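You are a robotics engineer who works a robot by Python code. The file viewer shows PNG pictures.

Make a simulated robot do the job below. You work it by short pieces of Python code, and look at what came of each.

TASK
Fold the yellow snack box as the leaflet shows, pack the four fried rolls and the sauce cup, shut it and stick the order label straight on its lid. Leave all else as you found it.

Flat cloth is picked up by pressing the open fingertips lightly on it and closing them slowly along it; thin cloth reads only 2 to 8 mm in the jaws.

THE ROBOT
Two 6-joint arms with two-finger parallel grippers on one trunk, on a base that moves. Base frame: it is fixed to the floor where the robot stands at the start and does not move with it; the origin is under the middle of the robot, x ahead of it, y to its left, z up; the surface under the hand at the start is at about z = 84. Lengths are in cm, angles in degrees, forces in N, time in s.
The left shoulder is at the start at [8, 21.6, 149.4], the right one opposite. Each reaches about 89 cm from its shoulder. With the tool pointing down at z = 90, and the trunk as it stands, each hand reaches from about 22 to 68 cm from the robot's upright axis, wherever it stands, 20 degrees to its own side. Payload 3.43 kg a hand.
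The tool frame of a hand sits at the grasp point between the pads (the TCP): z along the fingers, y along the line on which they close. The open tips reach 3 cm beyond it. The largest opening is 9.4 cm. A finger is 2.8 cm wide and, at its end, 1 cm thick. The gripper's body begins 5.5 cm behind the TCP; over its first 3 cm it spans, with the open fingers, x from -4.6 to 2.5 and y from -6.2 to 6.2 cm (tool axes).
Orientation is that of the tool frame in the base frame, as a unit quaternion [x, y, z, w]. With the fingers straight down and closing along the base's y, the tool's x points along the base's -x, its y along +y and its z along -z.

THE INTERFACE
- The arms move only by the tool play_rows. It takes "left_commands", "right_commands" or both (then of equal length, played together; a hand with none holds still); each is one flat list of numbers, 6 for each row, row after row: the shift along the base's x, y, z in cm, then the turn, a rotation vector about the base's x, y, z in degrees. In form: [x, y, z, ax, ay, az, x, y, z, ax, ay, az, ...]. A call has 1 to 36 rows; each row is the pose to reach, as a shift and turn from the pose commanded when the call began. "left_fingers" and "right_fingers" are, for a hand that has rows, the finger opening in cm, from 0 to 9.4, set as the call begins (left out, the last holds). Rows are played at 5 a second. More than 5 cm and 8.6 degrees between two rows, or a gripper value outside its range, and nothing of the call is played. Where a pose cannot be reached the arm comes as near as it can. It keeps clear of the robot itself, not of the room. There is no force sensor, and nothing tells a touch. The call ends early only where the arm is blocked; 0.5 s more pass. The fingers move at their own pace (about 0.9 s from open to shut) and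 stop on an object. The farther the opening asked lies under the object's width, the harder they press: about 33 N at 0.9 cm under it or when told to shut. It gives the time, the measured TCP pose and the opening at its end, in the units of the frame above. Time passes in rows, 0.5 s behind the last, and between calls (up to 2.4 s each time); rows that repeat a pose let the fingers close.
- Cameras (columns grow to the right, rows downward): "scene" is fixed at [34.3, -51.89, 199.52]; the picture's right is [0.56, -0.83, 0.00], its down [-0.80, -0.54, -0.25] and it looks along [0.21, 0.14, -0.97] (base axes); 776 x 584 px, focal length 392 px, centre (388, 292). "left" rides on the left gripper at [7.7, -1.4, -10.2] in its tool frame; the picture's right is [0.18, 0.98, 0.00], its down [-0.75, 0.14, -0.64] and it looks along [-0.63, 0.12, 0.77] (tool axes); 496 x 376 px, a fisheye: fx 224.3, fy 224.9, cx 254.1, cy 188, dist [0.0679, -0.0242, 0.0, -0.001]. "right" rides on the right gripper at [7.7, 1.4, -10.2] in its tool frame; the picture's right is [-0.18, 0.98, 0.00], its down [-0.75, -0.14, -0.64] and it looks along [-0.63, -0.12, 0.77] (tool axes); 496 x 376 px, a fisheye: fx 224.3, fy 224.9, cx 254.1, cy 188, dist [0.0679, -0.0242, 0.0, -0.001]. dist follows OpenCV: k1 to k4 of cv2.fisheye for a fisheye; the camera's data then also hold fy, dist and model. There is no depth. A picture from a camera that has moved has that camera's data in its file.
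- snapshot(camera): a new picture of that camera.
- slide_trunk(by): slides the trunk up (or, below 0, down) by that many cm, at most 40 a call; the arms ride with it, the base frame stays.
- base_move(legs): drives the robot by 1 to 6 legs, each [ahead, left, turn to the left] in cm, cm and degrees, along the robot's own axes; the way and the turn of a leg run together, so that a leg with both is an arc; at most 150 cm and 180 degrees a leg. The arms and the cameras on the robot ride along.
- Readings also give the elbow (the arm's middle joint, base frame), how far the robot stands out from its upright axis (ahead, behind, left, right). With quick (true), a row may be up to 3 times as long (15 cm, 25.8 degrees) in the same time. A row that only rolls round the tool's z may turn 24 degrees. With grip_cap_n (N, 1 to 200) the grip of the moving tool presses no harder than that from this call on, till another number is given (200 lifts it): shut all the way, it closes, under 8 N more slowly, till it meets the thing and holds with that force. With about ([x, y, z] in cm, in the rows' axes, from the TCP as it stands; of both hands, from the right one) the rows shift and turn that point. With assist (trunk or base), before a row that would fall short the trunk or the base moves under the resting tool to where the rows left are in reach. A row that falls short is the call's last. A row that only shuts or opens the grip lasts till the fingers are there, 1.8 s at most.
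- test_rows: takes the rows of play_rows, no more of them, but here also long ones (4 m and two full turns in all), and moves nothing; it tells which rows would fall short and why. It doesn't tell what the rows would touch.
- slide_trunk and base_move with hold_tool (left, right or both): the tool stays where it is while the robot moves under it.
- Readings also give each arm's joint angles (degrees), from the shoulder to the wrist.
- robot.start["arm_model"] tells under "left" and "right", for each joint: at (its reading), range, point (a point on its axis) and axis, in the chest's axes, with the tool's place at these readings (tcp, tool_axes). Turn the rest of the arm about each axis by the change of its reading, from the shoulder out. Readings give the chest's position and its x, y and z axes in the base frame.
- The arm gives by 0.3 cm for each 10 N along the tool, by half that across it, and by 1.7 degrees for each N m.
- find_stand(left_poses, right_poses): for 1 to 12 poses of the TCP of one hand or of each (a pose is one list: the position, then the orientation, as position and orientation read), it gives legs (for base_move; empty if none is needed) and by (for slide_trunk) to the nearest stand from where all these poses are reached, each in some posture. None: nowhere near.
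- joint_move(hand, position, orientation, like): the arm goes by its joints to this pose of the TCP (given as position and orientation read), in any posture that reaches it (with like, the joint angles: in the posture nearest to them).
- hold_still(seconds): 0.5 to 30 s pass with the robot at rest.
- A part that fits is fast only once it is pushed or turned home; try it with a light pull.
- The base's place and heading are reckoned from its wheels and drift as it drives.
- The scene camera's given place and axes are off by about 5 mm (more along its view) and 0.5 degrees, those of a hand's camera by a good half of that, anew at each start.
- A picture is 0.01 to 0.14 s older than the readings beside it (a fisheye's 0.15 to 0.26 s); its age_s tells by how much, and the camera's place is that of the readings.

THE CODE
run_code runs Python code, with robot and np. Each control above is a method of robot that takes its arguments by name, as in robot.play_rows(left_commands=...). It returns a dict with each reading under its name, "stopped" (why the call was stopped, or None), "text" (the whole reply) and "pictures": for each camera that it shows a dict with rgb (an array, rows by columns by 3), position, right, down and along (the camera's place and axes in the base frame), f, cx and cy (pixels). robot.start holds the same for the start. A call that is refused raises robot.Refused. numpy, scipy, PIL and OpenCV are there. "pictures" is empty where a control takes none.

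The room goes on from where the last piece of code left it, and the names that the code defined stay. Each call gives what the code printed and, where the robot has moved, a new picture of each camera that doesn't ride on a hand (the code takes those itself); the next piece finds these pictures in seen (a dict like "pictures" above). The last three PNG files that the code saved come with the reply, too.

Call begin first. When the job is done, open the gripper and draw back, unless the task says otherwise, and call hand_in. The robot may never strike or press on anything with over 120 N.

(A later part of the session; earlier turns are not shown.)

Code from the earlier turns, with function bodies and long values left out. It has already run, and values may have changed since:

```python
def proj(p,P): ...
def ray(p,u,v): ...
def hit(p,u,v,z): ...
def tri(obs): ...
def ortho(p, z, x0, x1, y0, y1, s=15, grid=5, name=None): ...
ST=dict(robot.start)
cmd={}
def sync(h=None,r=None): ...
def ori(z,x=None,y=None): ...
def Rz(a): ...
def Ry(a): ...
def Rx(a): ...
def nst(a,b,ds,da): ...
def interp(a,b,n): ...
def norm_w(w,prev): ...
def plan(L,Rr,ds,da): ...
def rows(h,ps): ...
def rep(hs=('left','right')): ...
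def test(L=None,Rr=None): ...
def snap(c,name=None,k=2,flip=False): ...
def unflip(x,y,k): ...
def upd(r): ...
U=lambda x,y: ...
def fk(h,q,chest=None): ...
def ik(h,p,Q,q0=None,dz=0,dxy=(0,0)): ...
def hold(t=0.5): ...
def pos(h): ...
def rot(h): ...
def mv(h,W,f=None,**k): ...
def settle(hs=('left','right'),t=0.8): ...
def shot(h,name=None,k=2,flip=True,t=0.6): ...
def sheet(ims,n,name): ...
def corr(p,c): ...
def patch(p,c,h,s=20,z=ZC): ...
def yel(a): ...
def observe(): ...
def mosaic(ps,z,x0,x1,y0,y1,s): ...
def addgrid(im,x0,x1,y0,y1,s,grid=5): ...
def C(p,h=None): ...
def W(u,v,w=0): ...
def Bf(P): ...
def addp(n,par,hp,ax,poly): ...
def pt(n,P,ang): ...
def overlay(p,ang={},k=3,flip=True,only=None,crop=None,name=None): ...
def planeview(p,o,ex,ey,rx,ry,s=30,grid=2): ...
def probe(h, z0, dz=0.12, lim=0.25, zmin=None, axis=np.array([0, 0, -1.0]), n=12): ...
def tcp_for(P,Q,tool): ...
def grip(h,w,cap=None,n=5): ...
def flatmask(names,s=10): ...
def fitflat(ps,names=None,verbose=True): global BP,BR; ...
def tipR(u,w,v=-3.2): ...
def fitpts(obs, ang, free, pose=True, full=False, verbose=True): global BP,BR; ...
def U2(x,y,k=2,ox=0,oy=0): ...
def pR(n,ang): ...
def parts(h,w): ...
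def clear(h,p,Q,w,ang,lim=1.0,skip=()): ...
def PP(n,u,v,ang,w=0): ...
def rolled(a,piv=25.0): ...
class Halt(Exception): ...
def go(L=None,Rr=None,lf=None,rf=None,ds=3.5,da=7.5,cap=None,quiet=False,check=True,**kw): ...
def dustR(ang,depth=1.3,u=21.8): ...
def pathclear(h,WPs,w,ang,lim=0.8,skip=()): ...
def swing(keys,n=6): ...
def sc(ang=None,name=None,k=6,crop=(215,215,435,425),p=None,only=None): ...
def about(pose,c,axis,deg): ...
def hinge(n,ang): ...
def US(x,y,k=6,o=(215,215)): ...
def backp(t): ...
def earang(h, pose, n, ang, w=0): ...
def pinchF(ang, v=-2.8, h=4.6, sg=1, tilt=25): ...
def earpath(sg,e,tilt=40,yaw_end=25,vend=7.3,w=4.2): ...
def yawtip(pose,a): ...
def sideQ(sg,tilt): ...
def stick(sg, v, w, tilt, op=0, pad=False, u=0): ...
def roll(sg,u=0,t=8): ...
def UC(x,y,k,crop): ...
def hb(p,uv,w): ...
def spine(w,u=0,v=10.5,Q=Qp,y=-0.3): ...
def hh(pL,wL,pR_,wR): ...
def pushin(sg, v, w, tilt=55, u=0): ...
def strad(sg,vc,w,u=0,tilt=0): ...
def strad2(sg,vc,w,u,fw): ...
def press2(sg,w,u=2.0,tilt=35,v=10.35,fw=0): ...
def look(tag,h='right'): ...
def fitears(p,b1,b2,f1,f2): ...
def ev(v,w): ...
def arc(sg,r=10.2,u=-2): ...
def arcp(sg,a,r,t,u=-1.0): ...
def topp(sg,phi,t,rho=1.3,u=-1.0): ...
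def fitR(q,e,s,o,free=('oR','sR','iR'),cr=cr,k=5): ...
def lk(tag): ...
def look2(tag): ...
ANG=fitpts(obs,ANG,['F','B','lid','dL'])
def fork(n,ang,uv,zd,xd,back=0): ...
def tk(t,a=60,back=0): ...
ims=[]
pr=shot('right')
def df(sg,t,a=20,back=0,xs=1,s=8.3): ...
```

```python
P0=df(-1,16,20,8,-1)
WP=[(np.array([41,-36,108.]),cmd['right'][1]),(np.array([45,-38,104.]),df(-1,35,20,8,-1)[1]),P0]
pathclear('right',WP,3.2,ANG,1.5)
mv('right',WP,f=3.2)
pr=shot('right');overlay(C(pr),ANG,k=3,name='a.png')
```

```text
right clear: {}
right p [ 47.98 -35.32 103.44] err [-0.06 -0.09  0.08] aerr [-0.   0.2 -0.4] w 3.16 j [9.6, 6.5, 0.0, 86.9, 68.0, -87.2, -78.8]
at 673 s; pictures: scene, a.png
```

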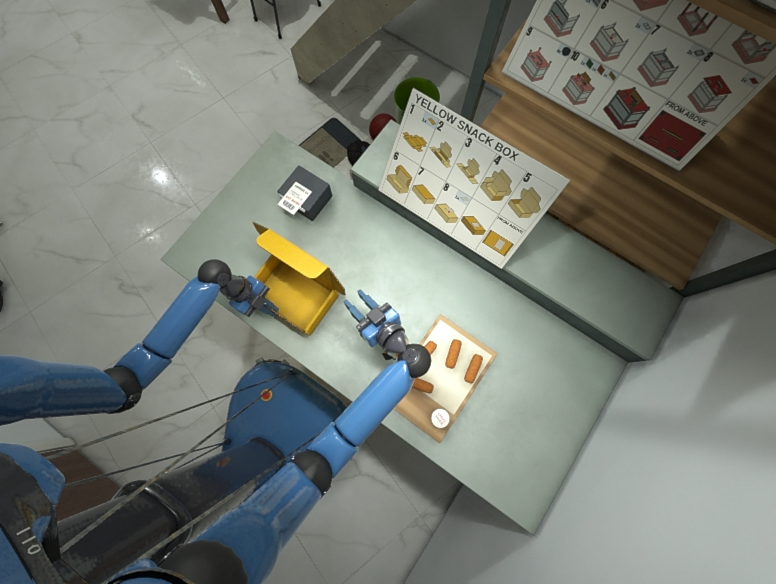

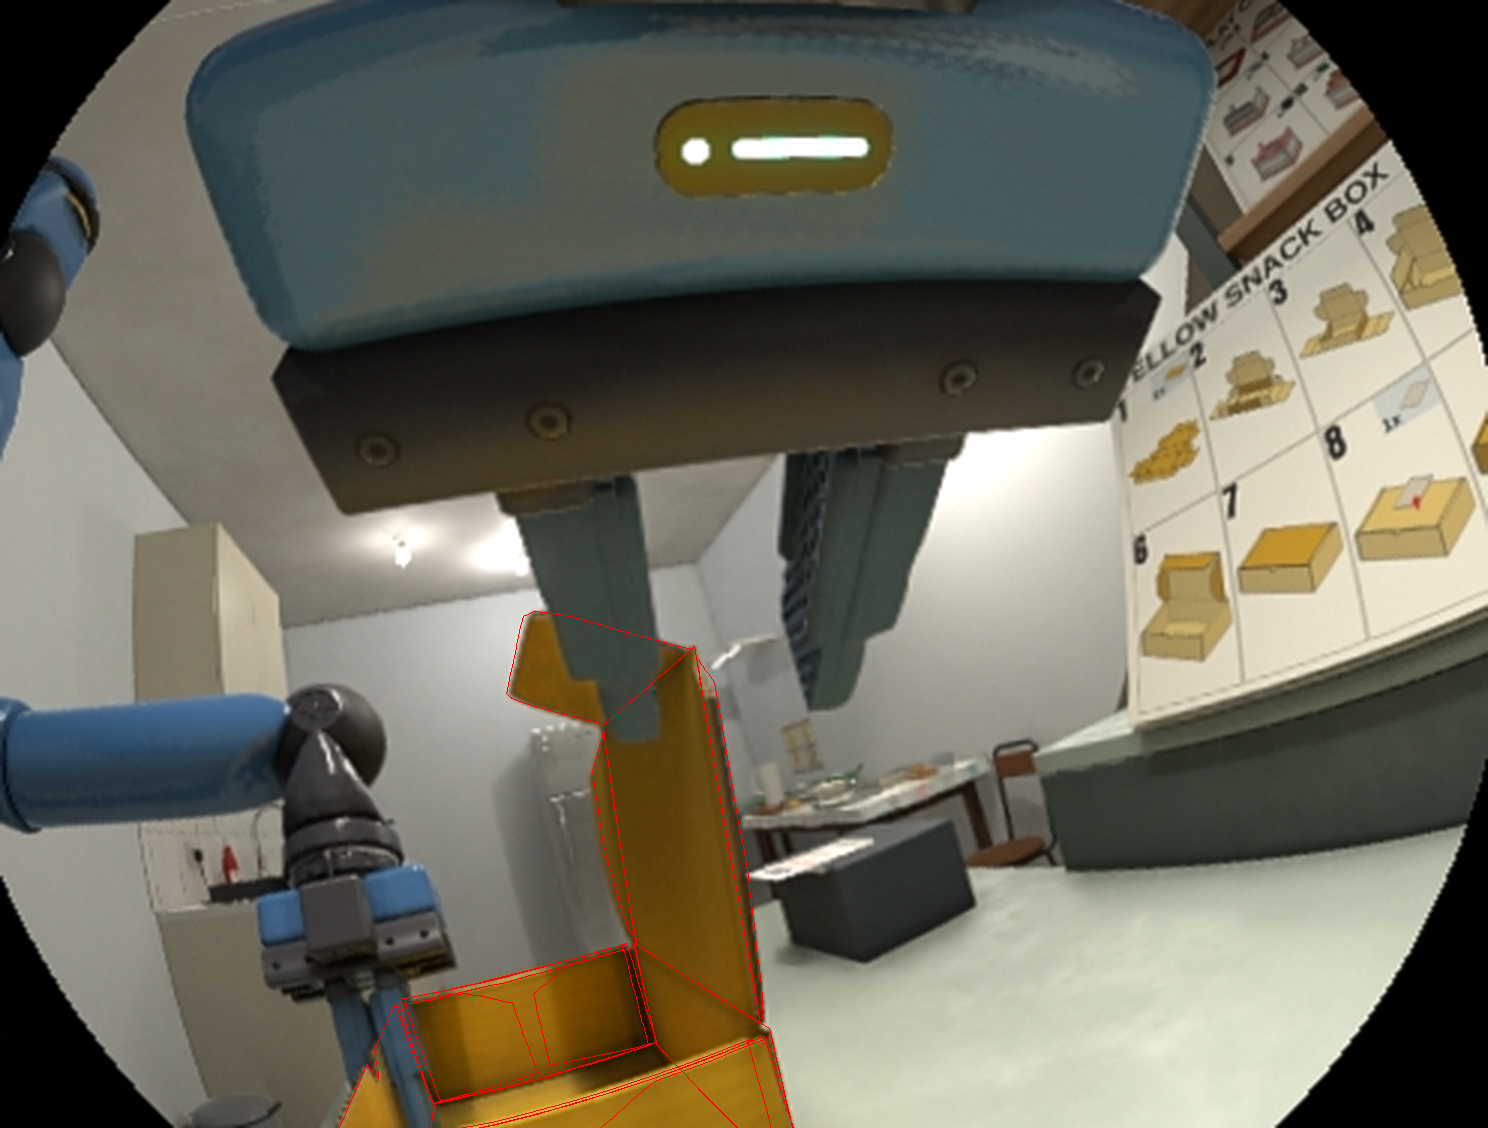

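```python
def dpush(sg,dl,d,op,tq=80,s=8.6):
    n='dL' if sg>0 else 'dR';A=dict(ANG);A[n]=dl
    Q=df(sg,tq,20,0,-1)[1]
    out=pR(n,A).apply([0,0,-1]);ys=np.sign(Q.apply([0,1,0])@out)
    return (tcp_for(PP(n,14.1+s,sg*(9.8+d),A,w=-0.3),Q,[0,ys*op/2,3.0]),Q)
def folddust(h,sg,t0,dmax=109):
    mv(h,[df(sg,t0,20,0,-1)],ds=2,quiet=True);grip(h,0.95)
    mv(h,[df(sg,x,20,0,-1) for x in np.linspace(t0,86,15)[1:]])
    p1=shot(h)
    mv(h,[dpush(sg,76,1.6,2.2)]*2,f=2.2,quiet=True)
    mv(h,[dpush(sg,72,4.0,4.0)]*2,f=4.0,quiet=True)
    mv(h,[dpush(sg,x,4.0,4.0) for x in np.linspace(72,dmax,7)[1:]])
    p2=shot(h)
    return p1,p2
for x in (80,109):
    P=dpush(-1,x,4.0,4.0);print(x,clear('right',*P,4.0,dict(ANG,dR=x),1.2),hh(cmd['left'],0.7,P,4))
p1,p2=folddust('right',-1,16)
sheet([overlay(C(p1),dict(ANG,dR=80),k=2),overlay(C(p2),dict(ANG,dR=109),k=2)],2,'a.png');sc(dict(ANG,dR=109),'s.png',crop=(195,195,415,405))
```

```text
80 ['tip-/dR 0.2', 'fin-/dR 0.3'] (np.float64(8.6), 'lump/body')
109 ['tip-/dR 0.1'] (np.float64(6.8), 'lump/body')
right width 0.95 t 675.7 
right p [ 46.46 -24.27 100.84] err [-0.17  0.08  0.08] aerr [ 0.   0.1 -0.3] w 0.97 j [-41.9, -5.2, 0.0, 98.0, -49.4, -46.7, 58.1]
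right p [ 43.84 -21.5  101.58] err [-0.03 -0.09  0.23] aerr [-0.1 -0.1 -0.7] w 4.03 j [-46.4, -7.1, 0.0, 100.8, -48.0, -46.1, 56.5]
at 684 s; pictures: scene, a.png, s.png
```

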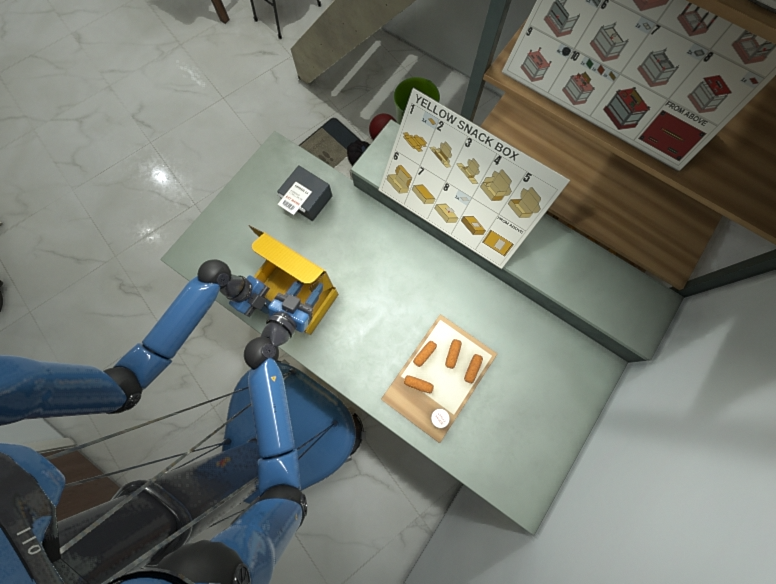

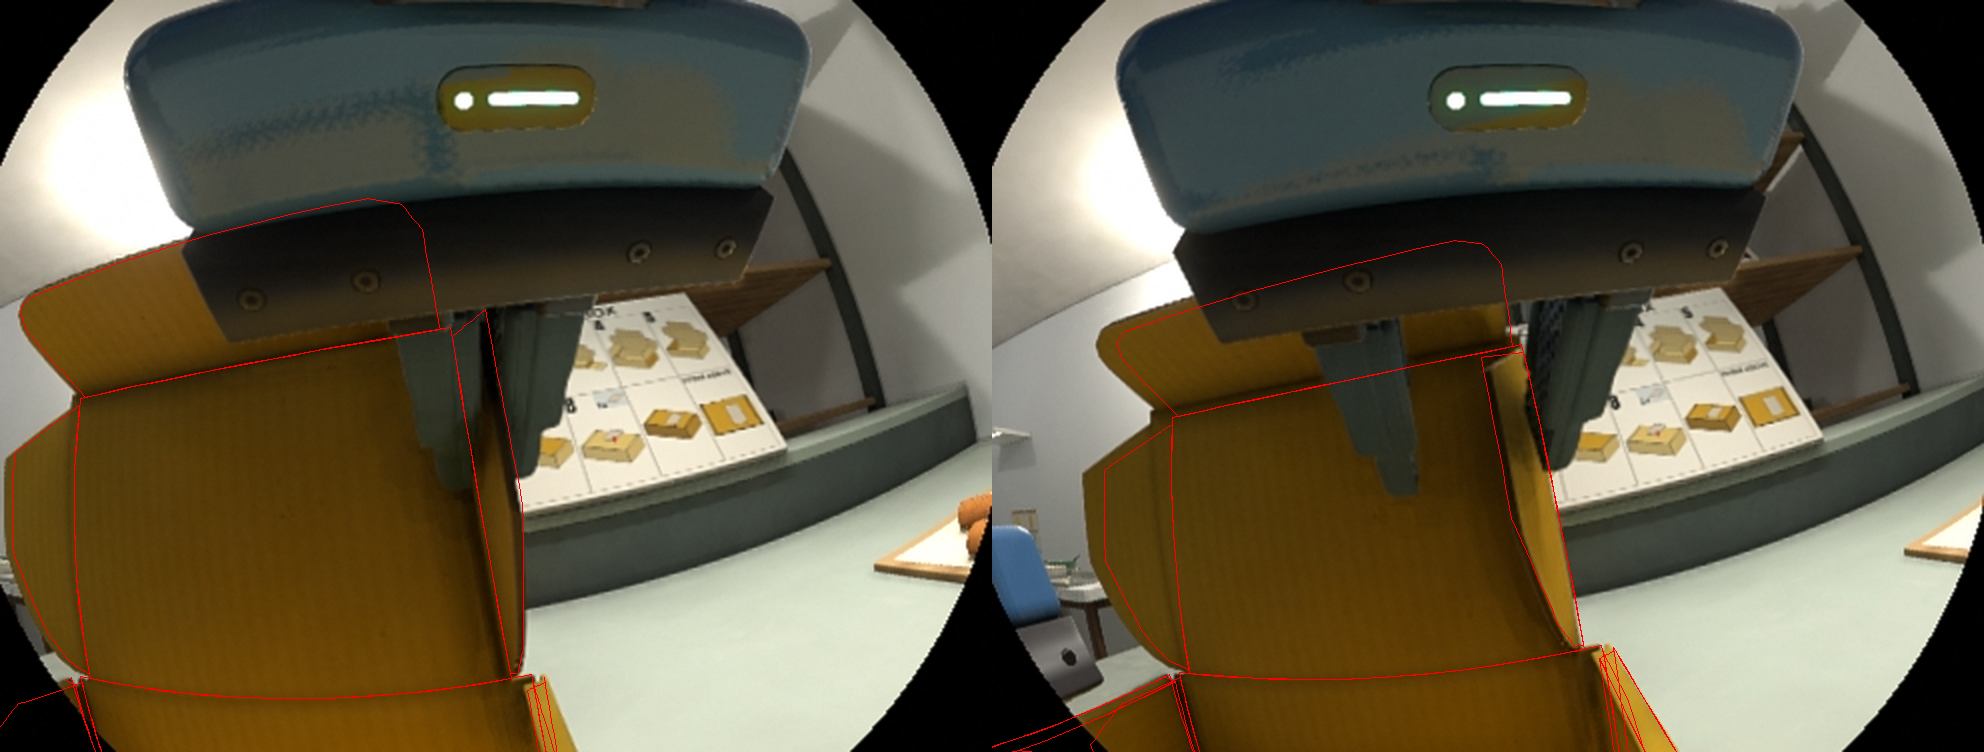

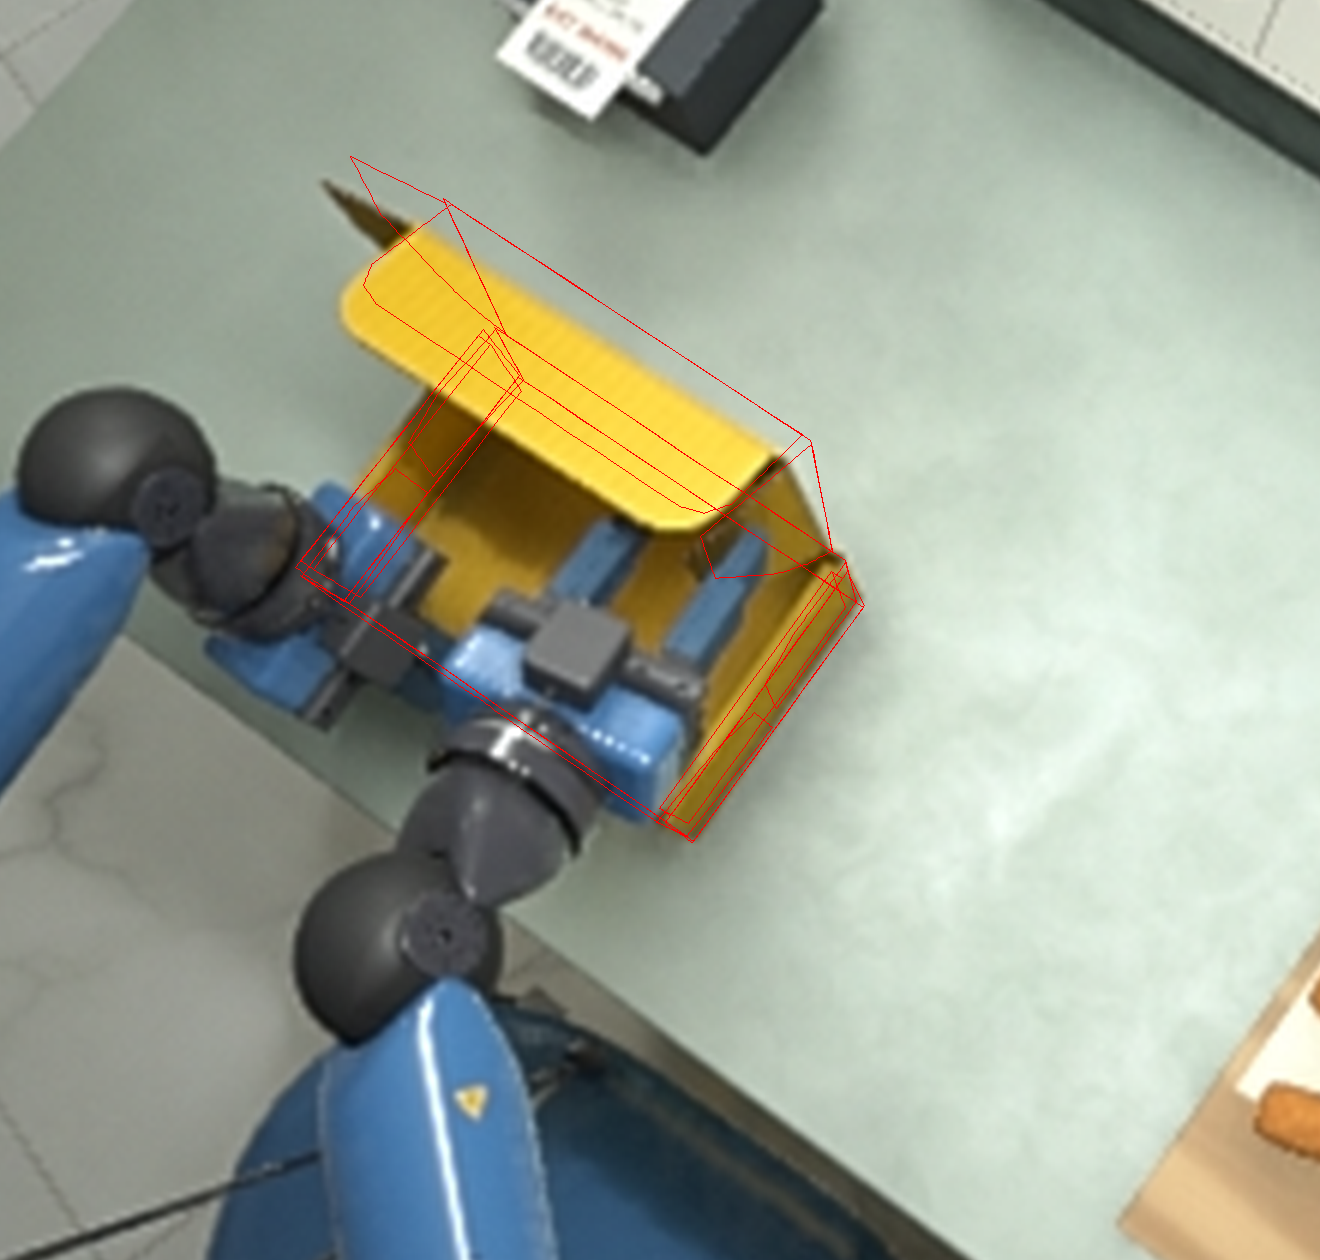

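```python
mv('right',[dpush(-1,x,4.0,4.0) for x in (95,80,66)],quiet=True)
P=cmd['right'];mv('right',[(P[0]+P[1].apply([0,0,-7]),P[1])],ds=2,quiet=True)
pr=shot('right');overlay(C(pr),dict(ANG,dR=76),k=3,name='a.png');sc(dict(ANG,dR=76),'s.png',crop=(195,195,415,405))
```

```text
at 687 s; pictures: scene, a.png, s.png
```

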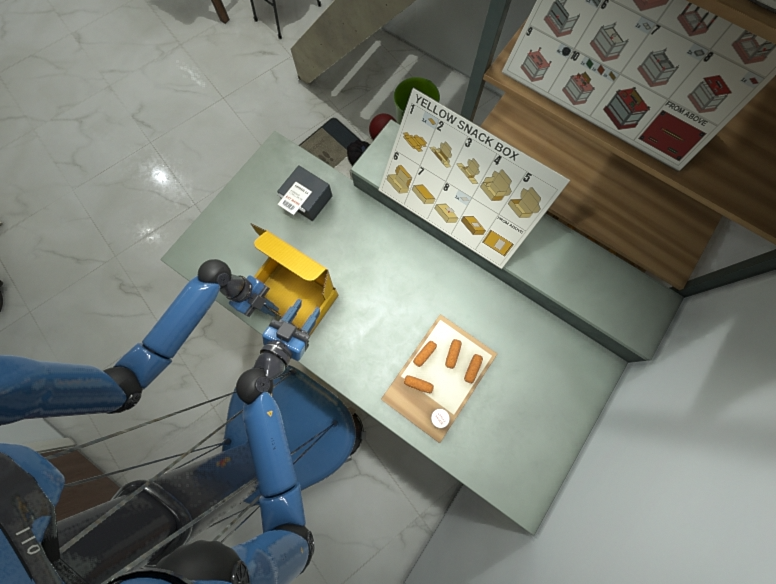

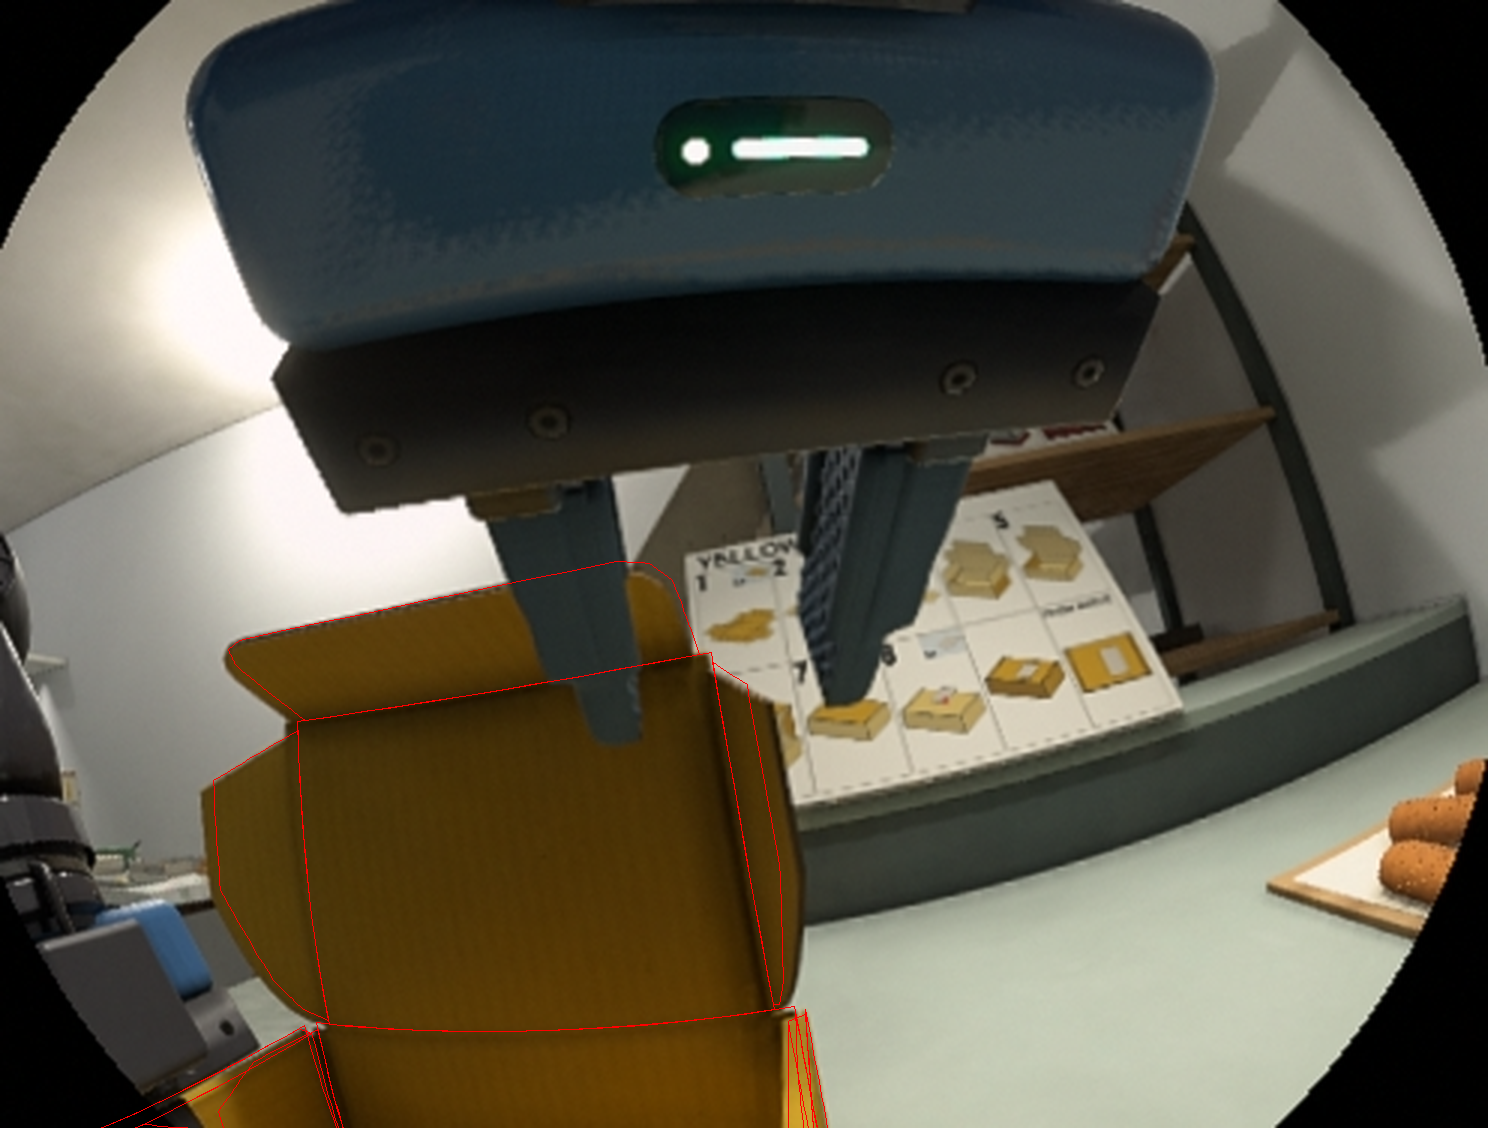

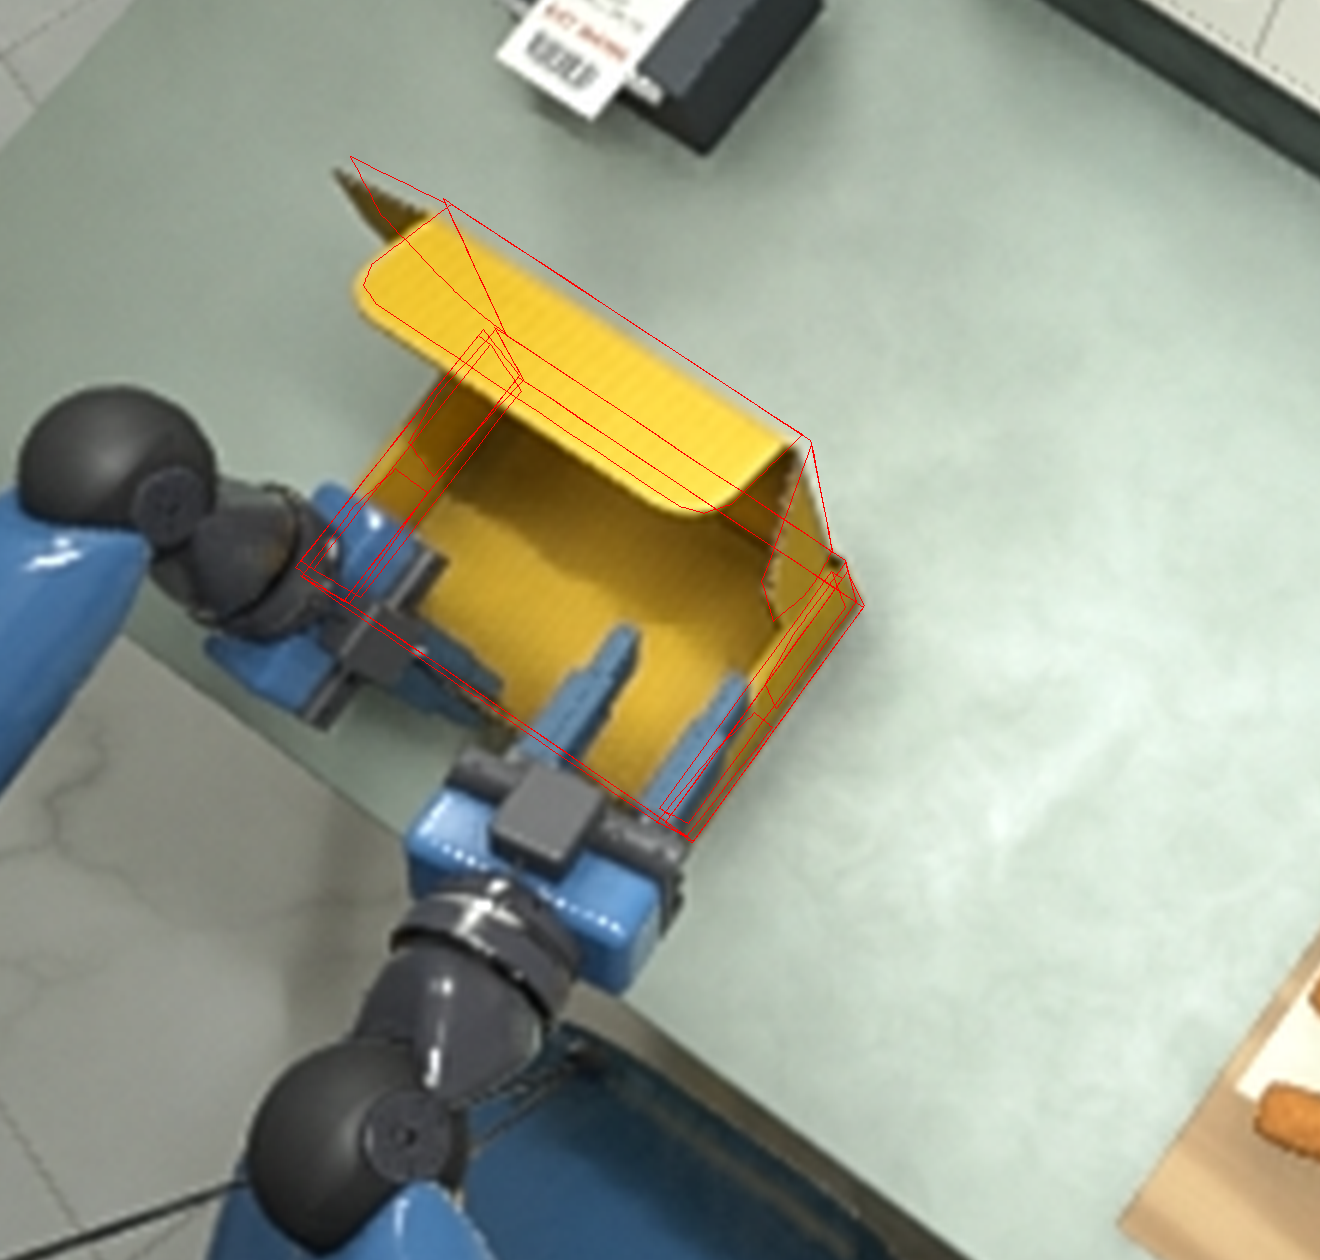

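```python
R_=C(pr);ps=C(seen['scene'],'scene');o=(195,195)
obs=[(R_,'dR',(25.25,-15.65),U2(772,702,3)),(R_,'dR',(20.2,-15.65),U2(804,880,3)),(R_,'lid',(28,9.8),U2(284,720,3)),(R_,'dL',(25.25,15.65),U2(201,793,3)),(ps,'dL',(25.25,15.65),US(334,170,6,o)),(ps,'lid',(28,-9.8),US(797,445,6,o)),(ps,'dR',(20.2,-15.65),US(778,628,6,o)),(R_,'tuck',(34.2,8.4),U2(232,650,3))]
ANG=fitpts(obs,dict(ANG,dR=70),['lid','dR','dL','tuck'],pose=False)
```

```text
fit {'lid': np.float64(1.4), 'dR': np.float64(69.6), 'dL': np.float64(2.6), 'tuck': np.float64(69.9)} [ 42.18 -14.11  84.11] [ 0.09  0.   -0.  ] res [0.4 2.5 0.8 1.8 1.3 1.9 1.3 5.7]
at 687 s; pictures: none, as the robot has not moved
```

```python
P=dpush(-1,60,4.0,4.0)
Pe=dpush(-1,123,4.0,4.0);print(clear('right',*Pe,4.0,dict(ANG,dR=123),1.2),hh(cmd['left'],0.7,Pe,4))
mv('right',[(P[0]+P[1].apply([0,0,-5]),P[1]),P],ds=2,quiet=True)
mv('right',[dpush(-1,x,4.0,4.0) for x in np.linspace(60,123,10)[1:]])
p2=shot('right');sc(dict(ANG,dR=123),'s1.png',crop=(195,195,415,405))
mv('right',[dpush(-1,x,4.0,4.0) for x in (110,95,80,70)],quiet=True)
P=cmd['right'];mv('right',[(P[0]+P[1].apply([0,0,-7]),P[1])],ds=2,quiet=True)
pr=shot('right');sheet([overlay(C(p2),dict(ANG,dR=123),k=2),overlay(C(pr),dict(ANG,dR=83),k=2)],2,'a.png');sc(dict(ANG,dR=83),'s.png',crop=(195,195,415,405))
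```

```text
['tip-/dR 0.0'] (np.float64(5.6), 'lump/body')
right p [ 43.55 -20.58 101.1 ] err [-0.07 -0.08  0.14] aerr [-0.1  0.2 -0.6] w 4.0 j [-48.5, -6.7, 0.0, 97.7, -55.4, -44.5, 63.5]
at 694 s; pictures: scene, s1.png, a.png, s.png
```

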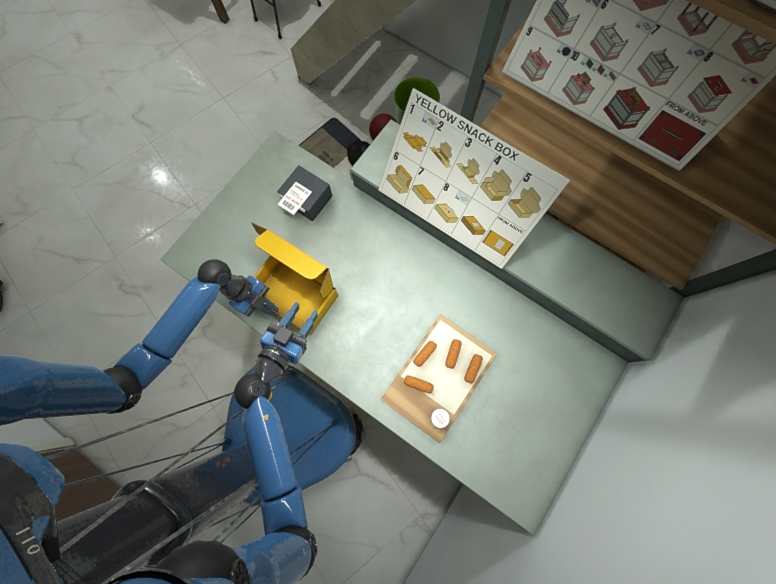

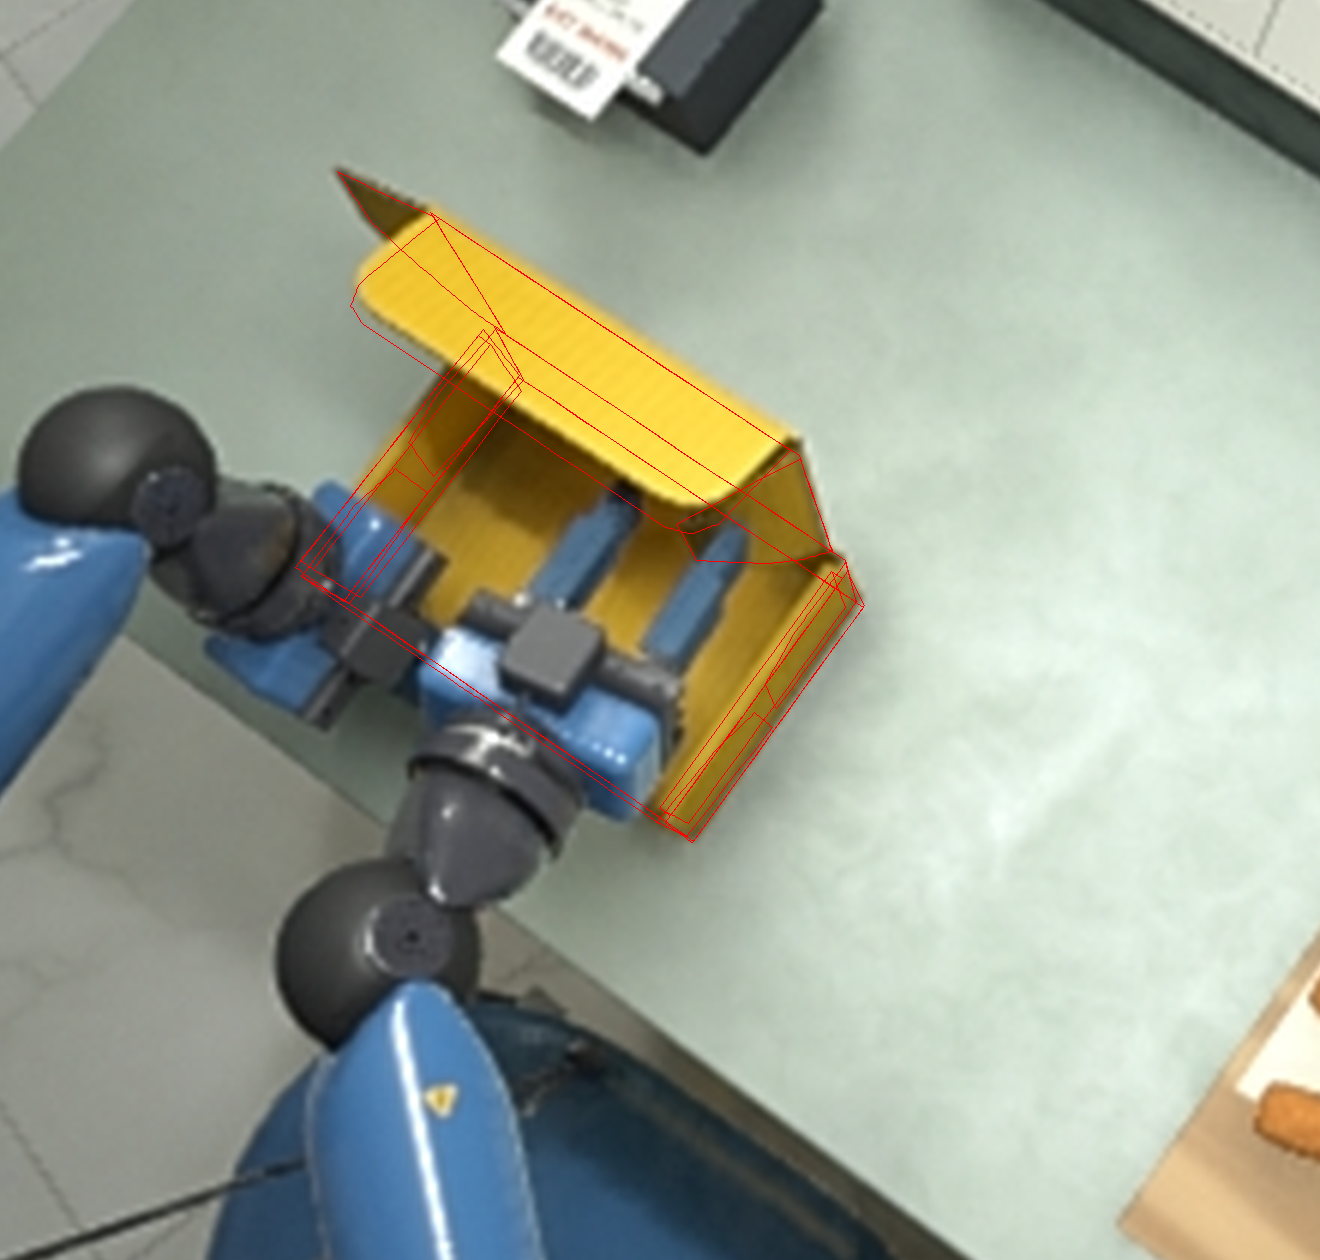

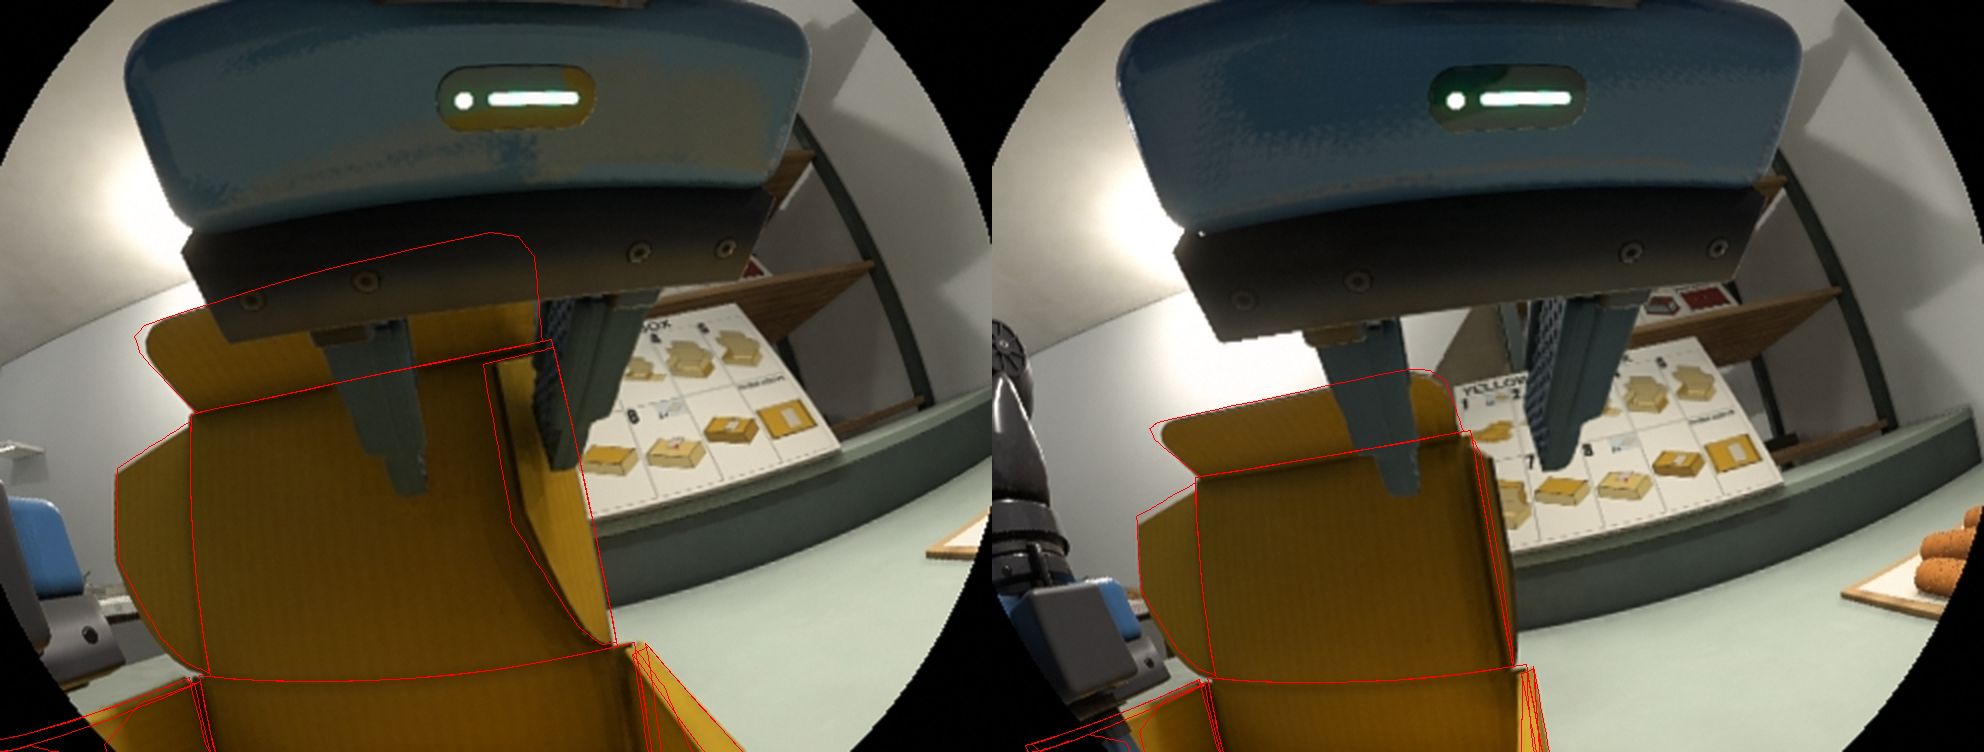

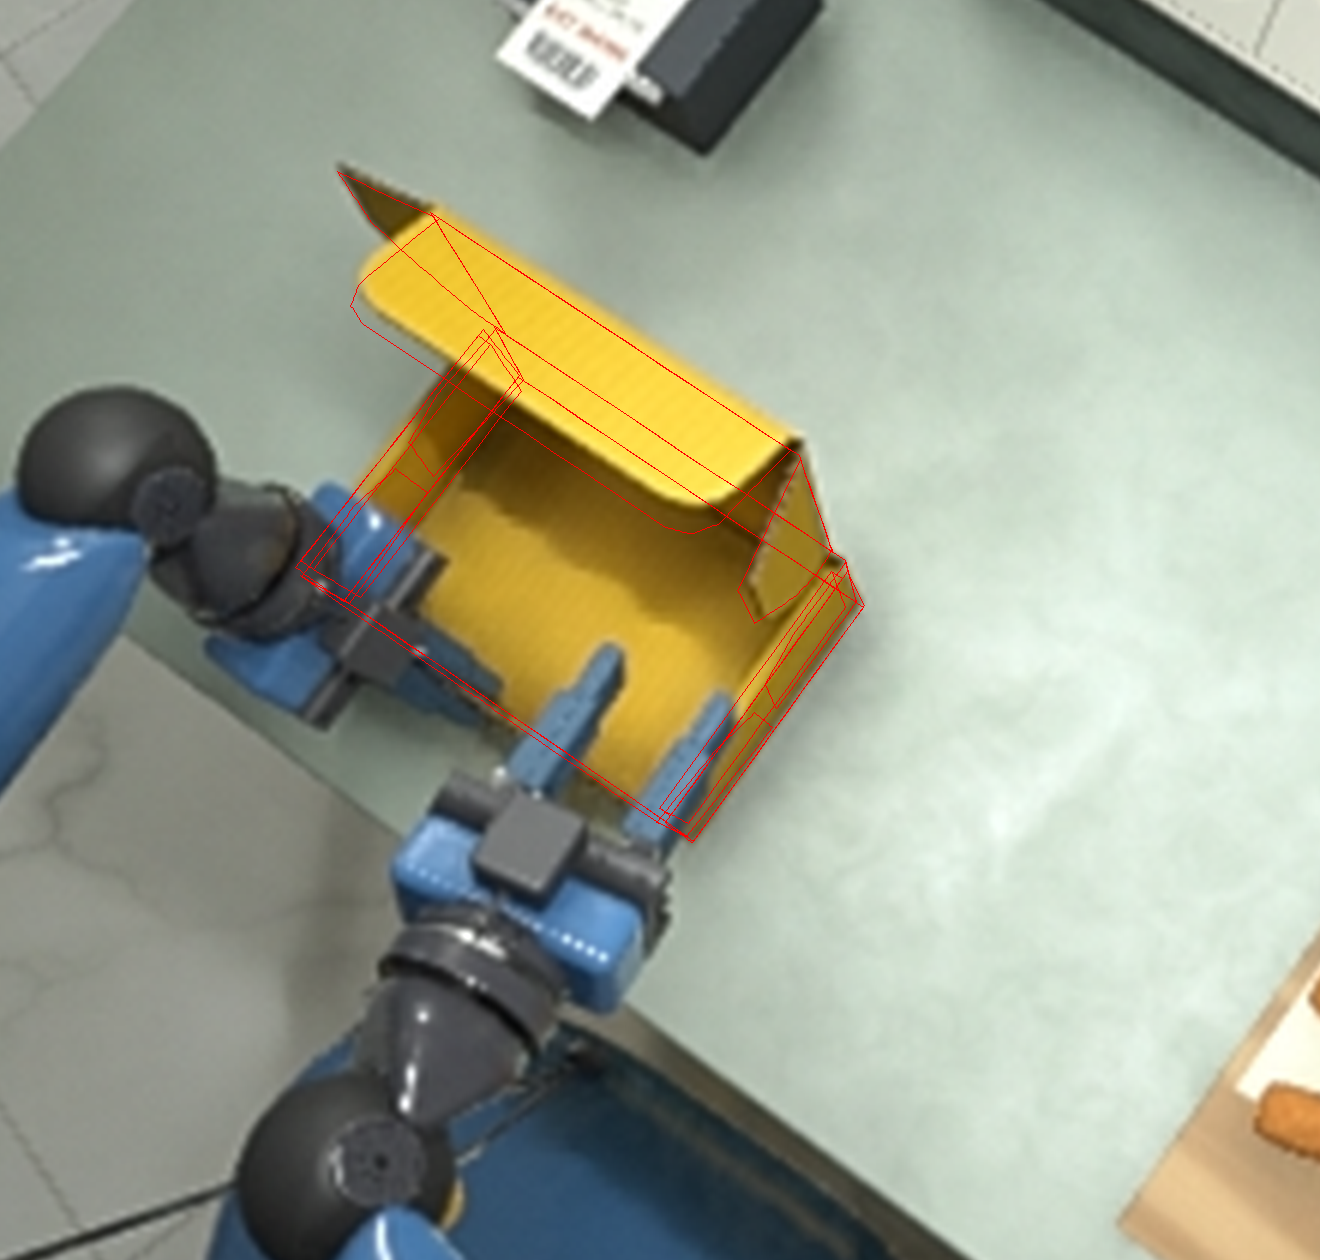

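```python
ANG.update(lid=0.3)
P=dpush(-1,68,4.0,4.0)
Pe=dpush(-1,130,4.0,4.0);print(clear('right',*Pe,4.0,dict(ANG,dR=126),1.2),hh(cmd['left'],0.7,Pe,4))
mv('right',[(P[0]+P[1].apply([0,0,-5]),P[1]),P],ds=2,quiet=True)
mv('right',[dpush(-1,x,4.0,4.0) for x in np.linspace(68,130,10)[1:]])
p2=shot('right')
mv('right',[dpush(-1,x,4.0,4.0) for x in (115,100,85,75)],quiet=True)
P=cmd['right'];mv('right',[(P[0]+P[1].apply([0,0,-7]),P[1])],ds=2,quiet=True)
pr=shot('right');sheet([overlay(C(p2),dict(ANG,dR=126),k=2),overlay(C(pr),dict(ANG,dR=84),k=2)],2,'a.png');overlay(C(pr),dict(ANG,dR=84),k=6,crop=(190,10,310,190),name='b.png')
```

```text
['tip-/dR -0.2'] (np.float64(5.5), 'lump/body')
right p [ 44.01 -20.15 101.11] err [-0.07 -0.06  0.05] aerr [-0.2 -0.1 -0.3] w 4.01 j [-48.2, -5.6, 0.0, 97.5, -53.2, -45.4, 61.4]
at 701 s; pictures: scene, a.png, b.png
```

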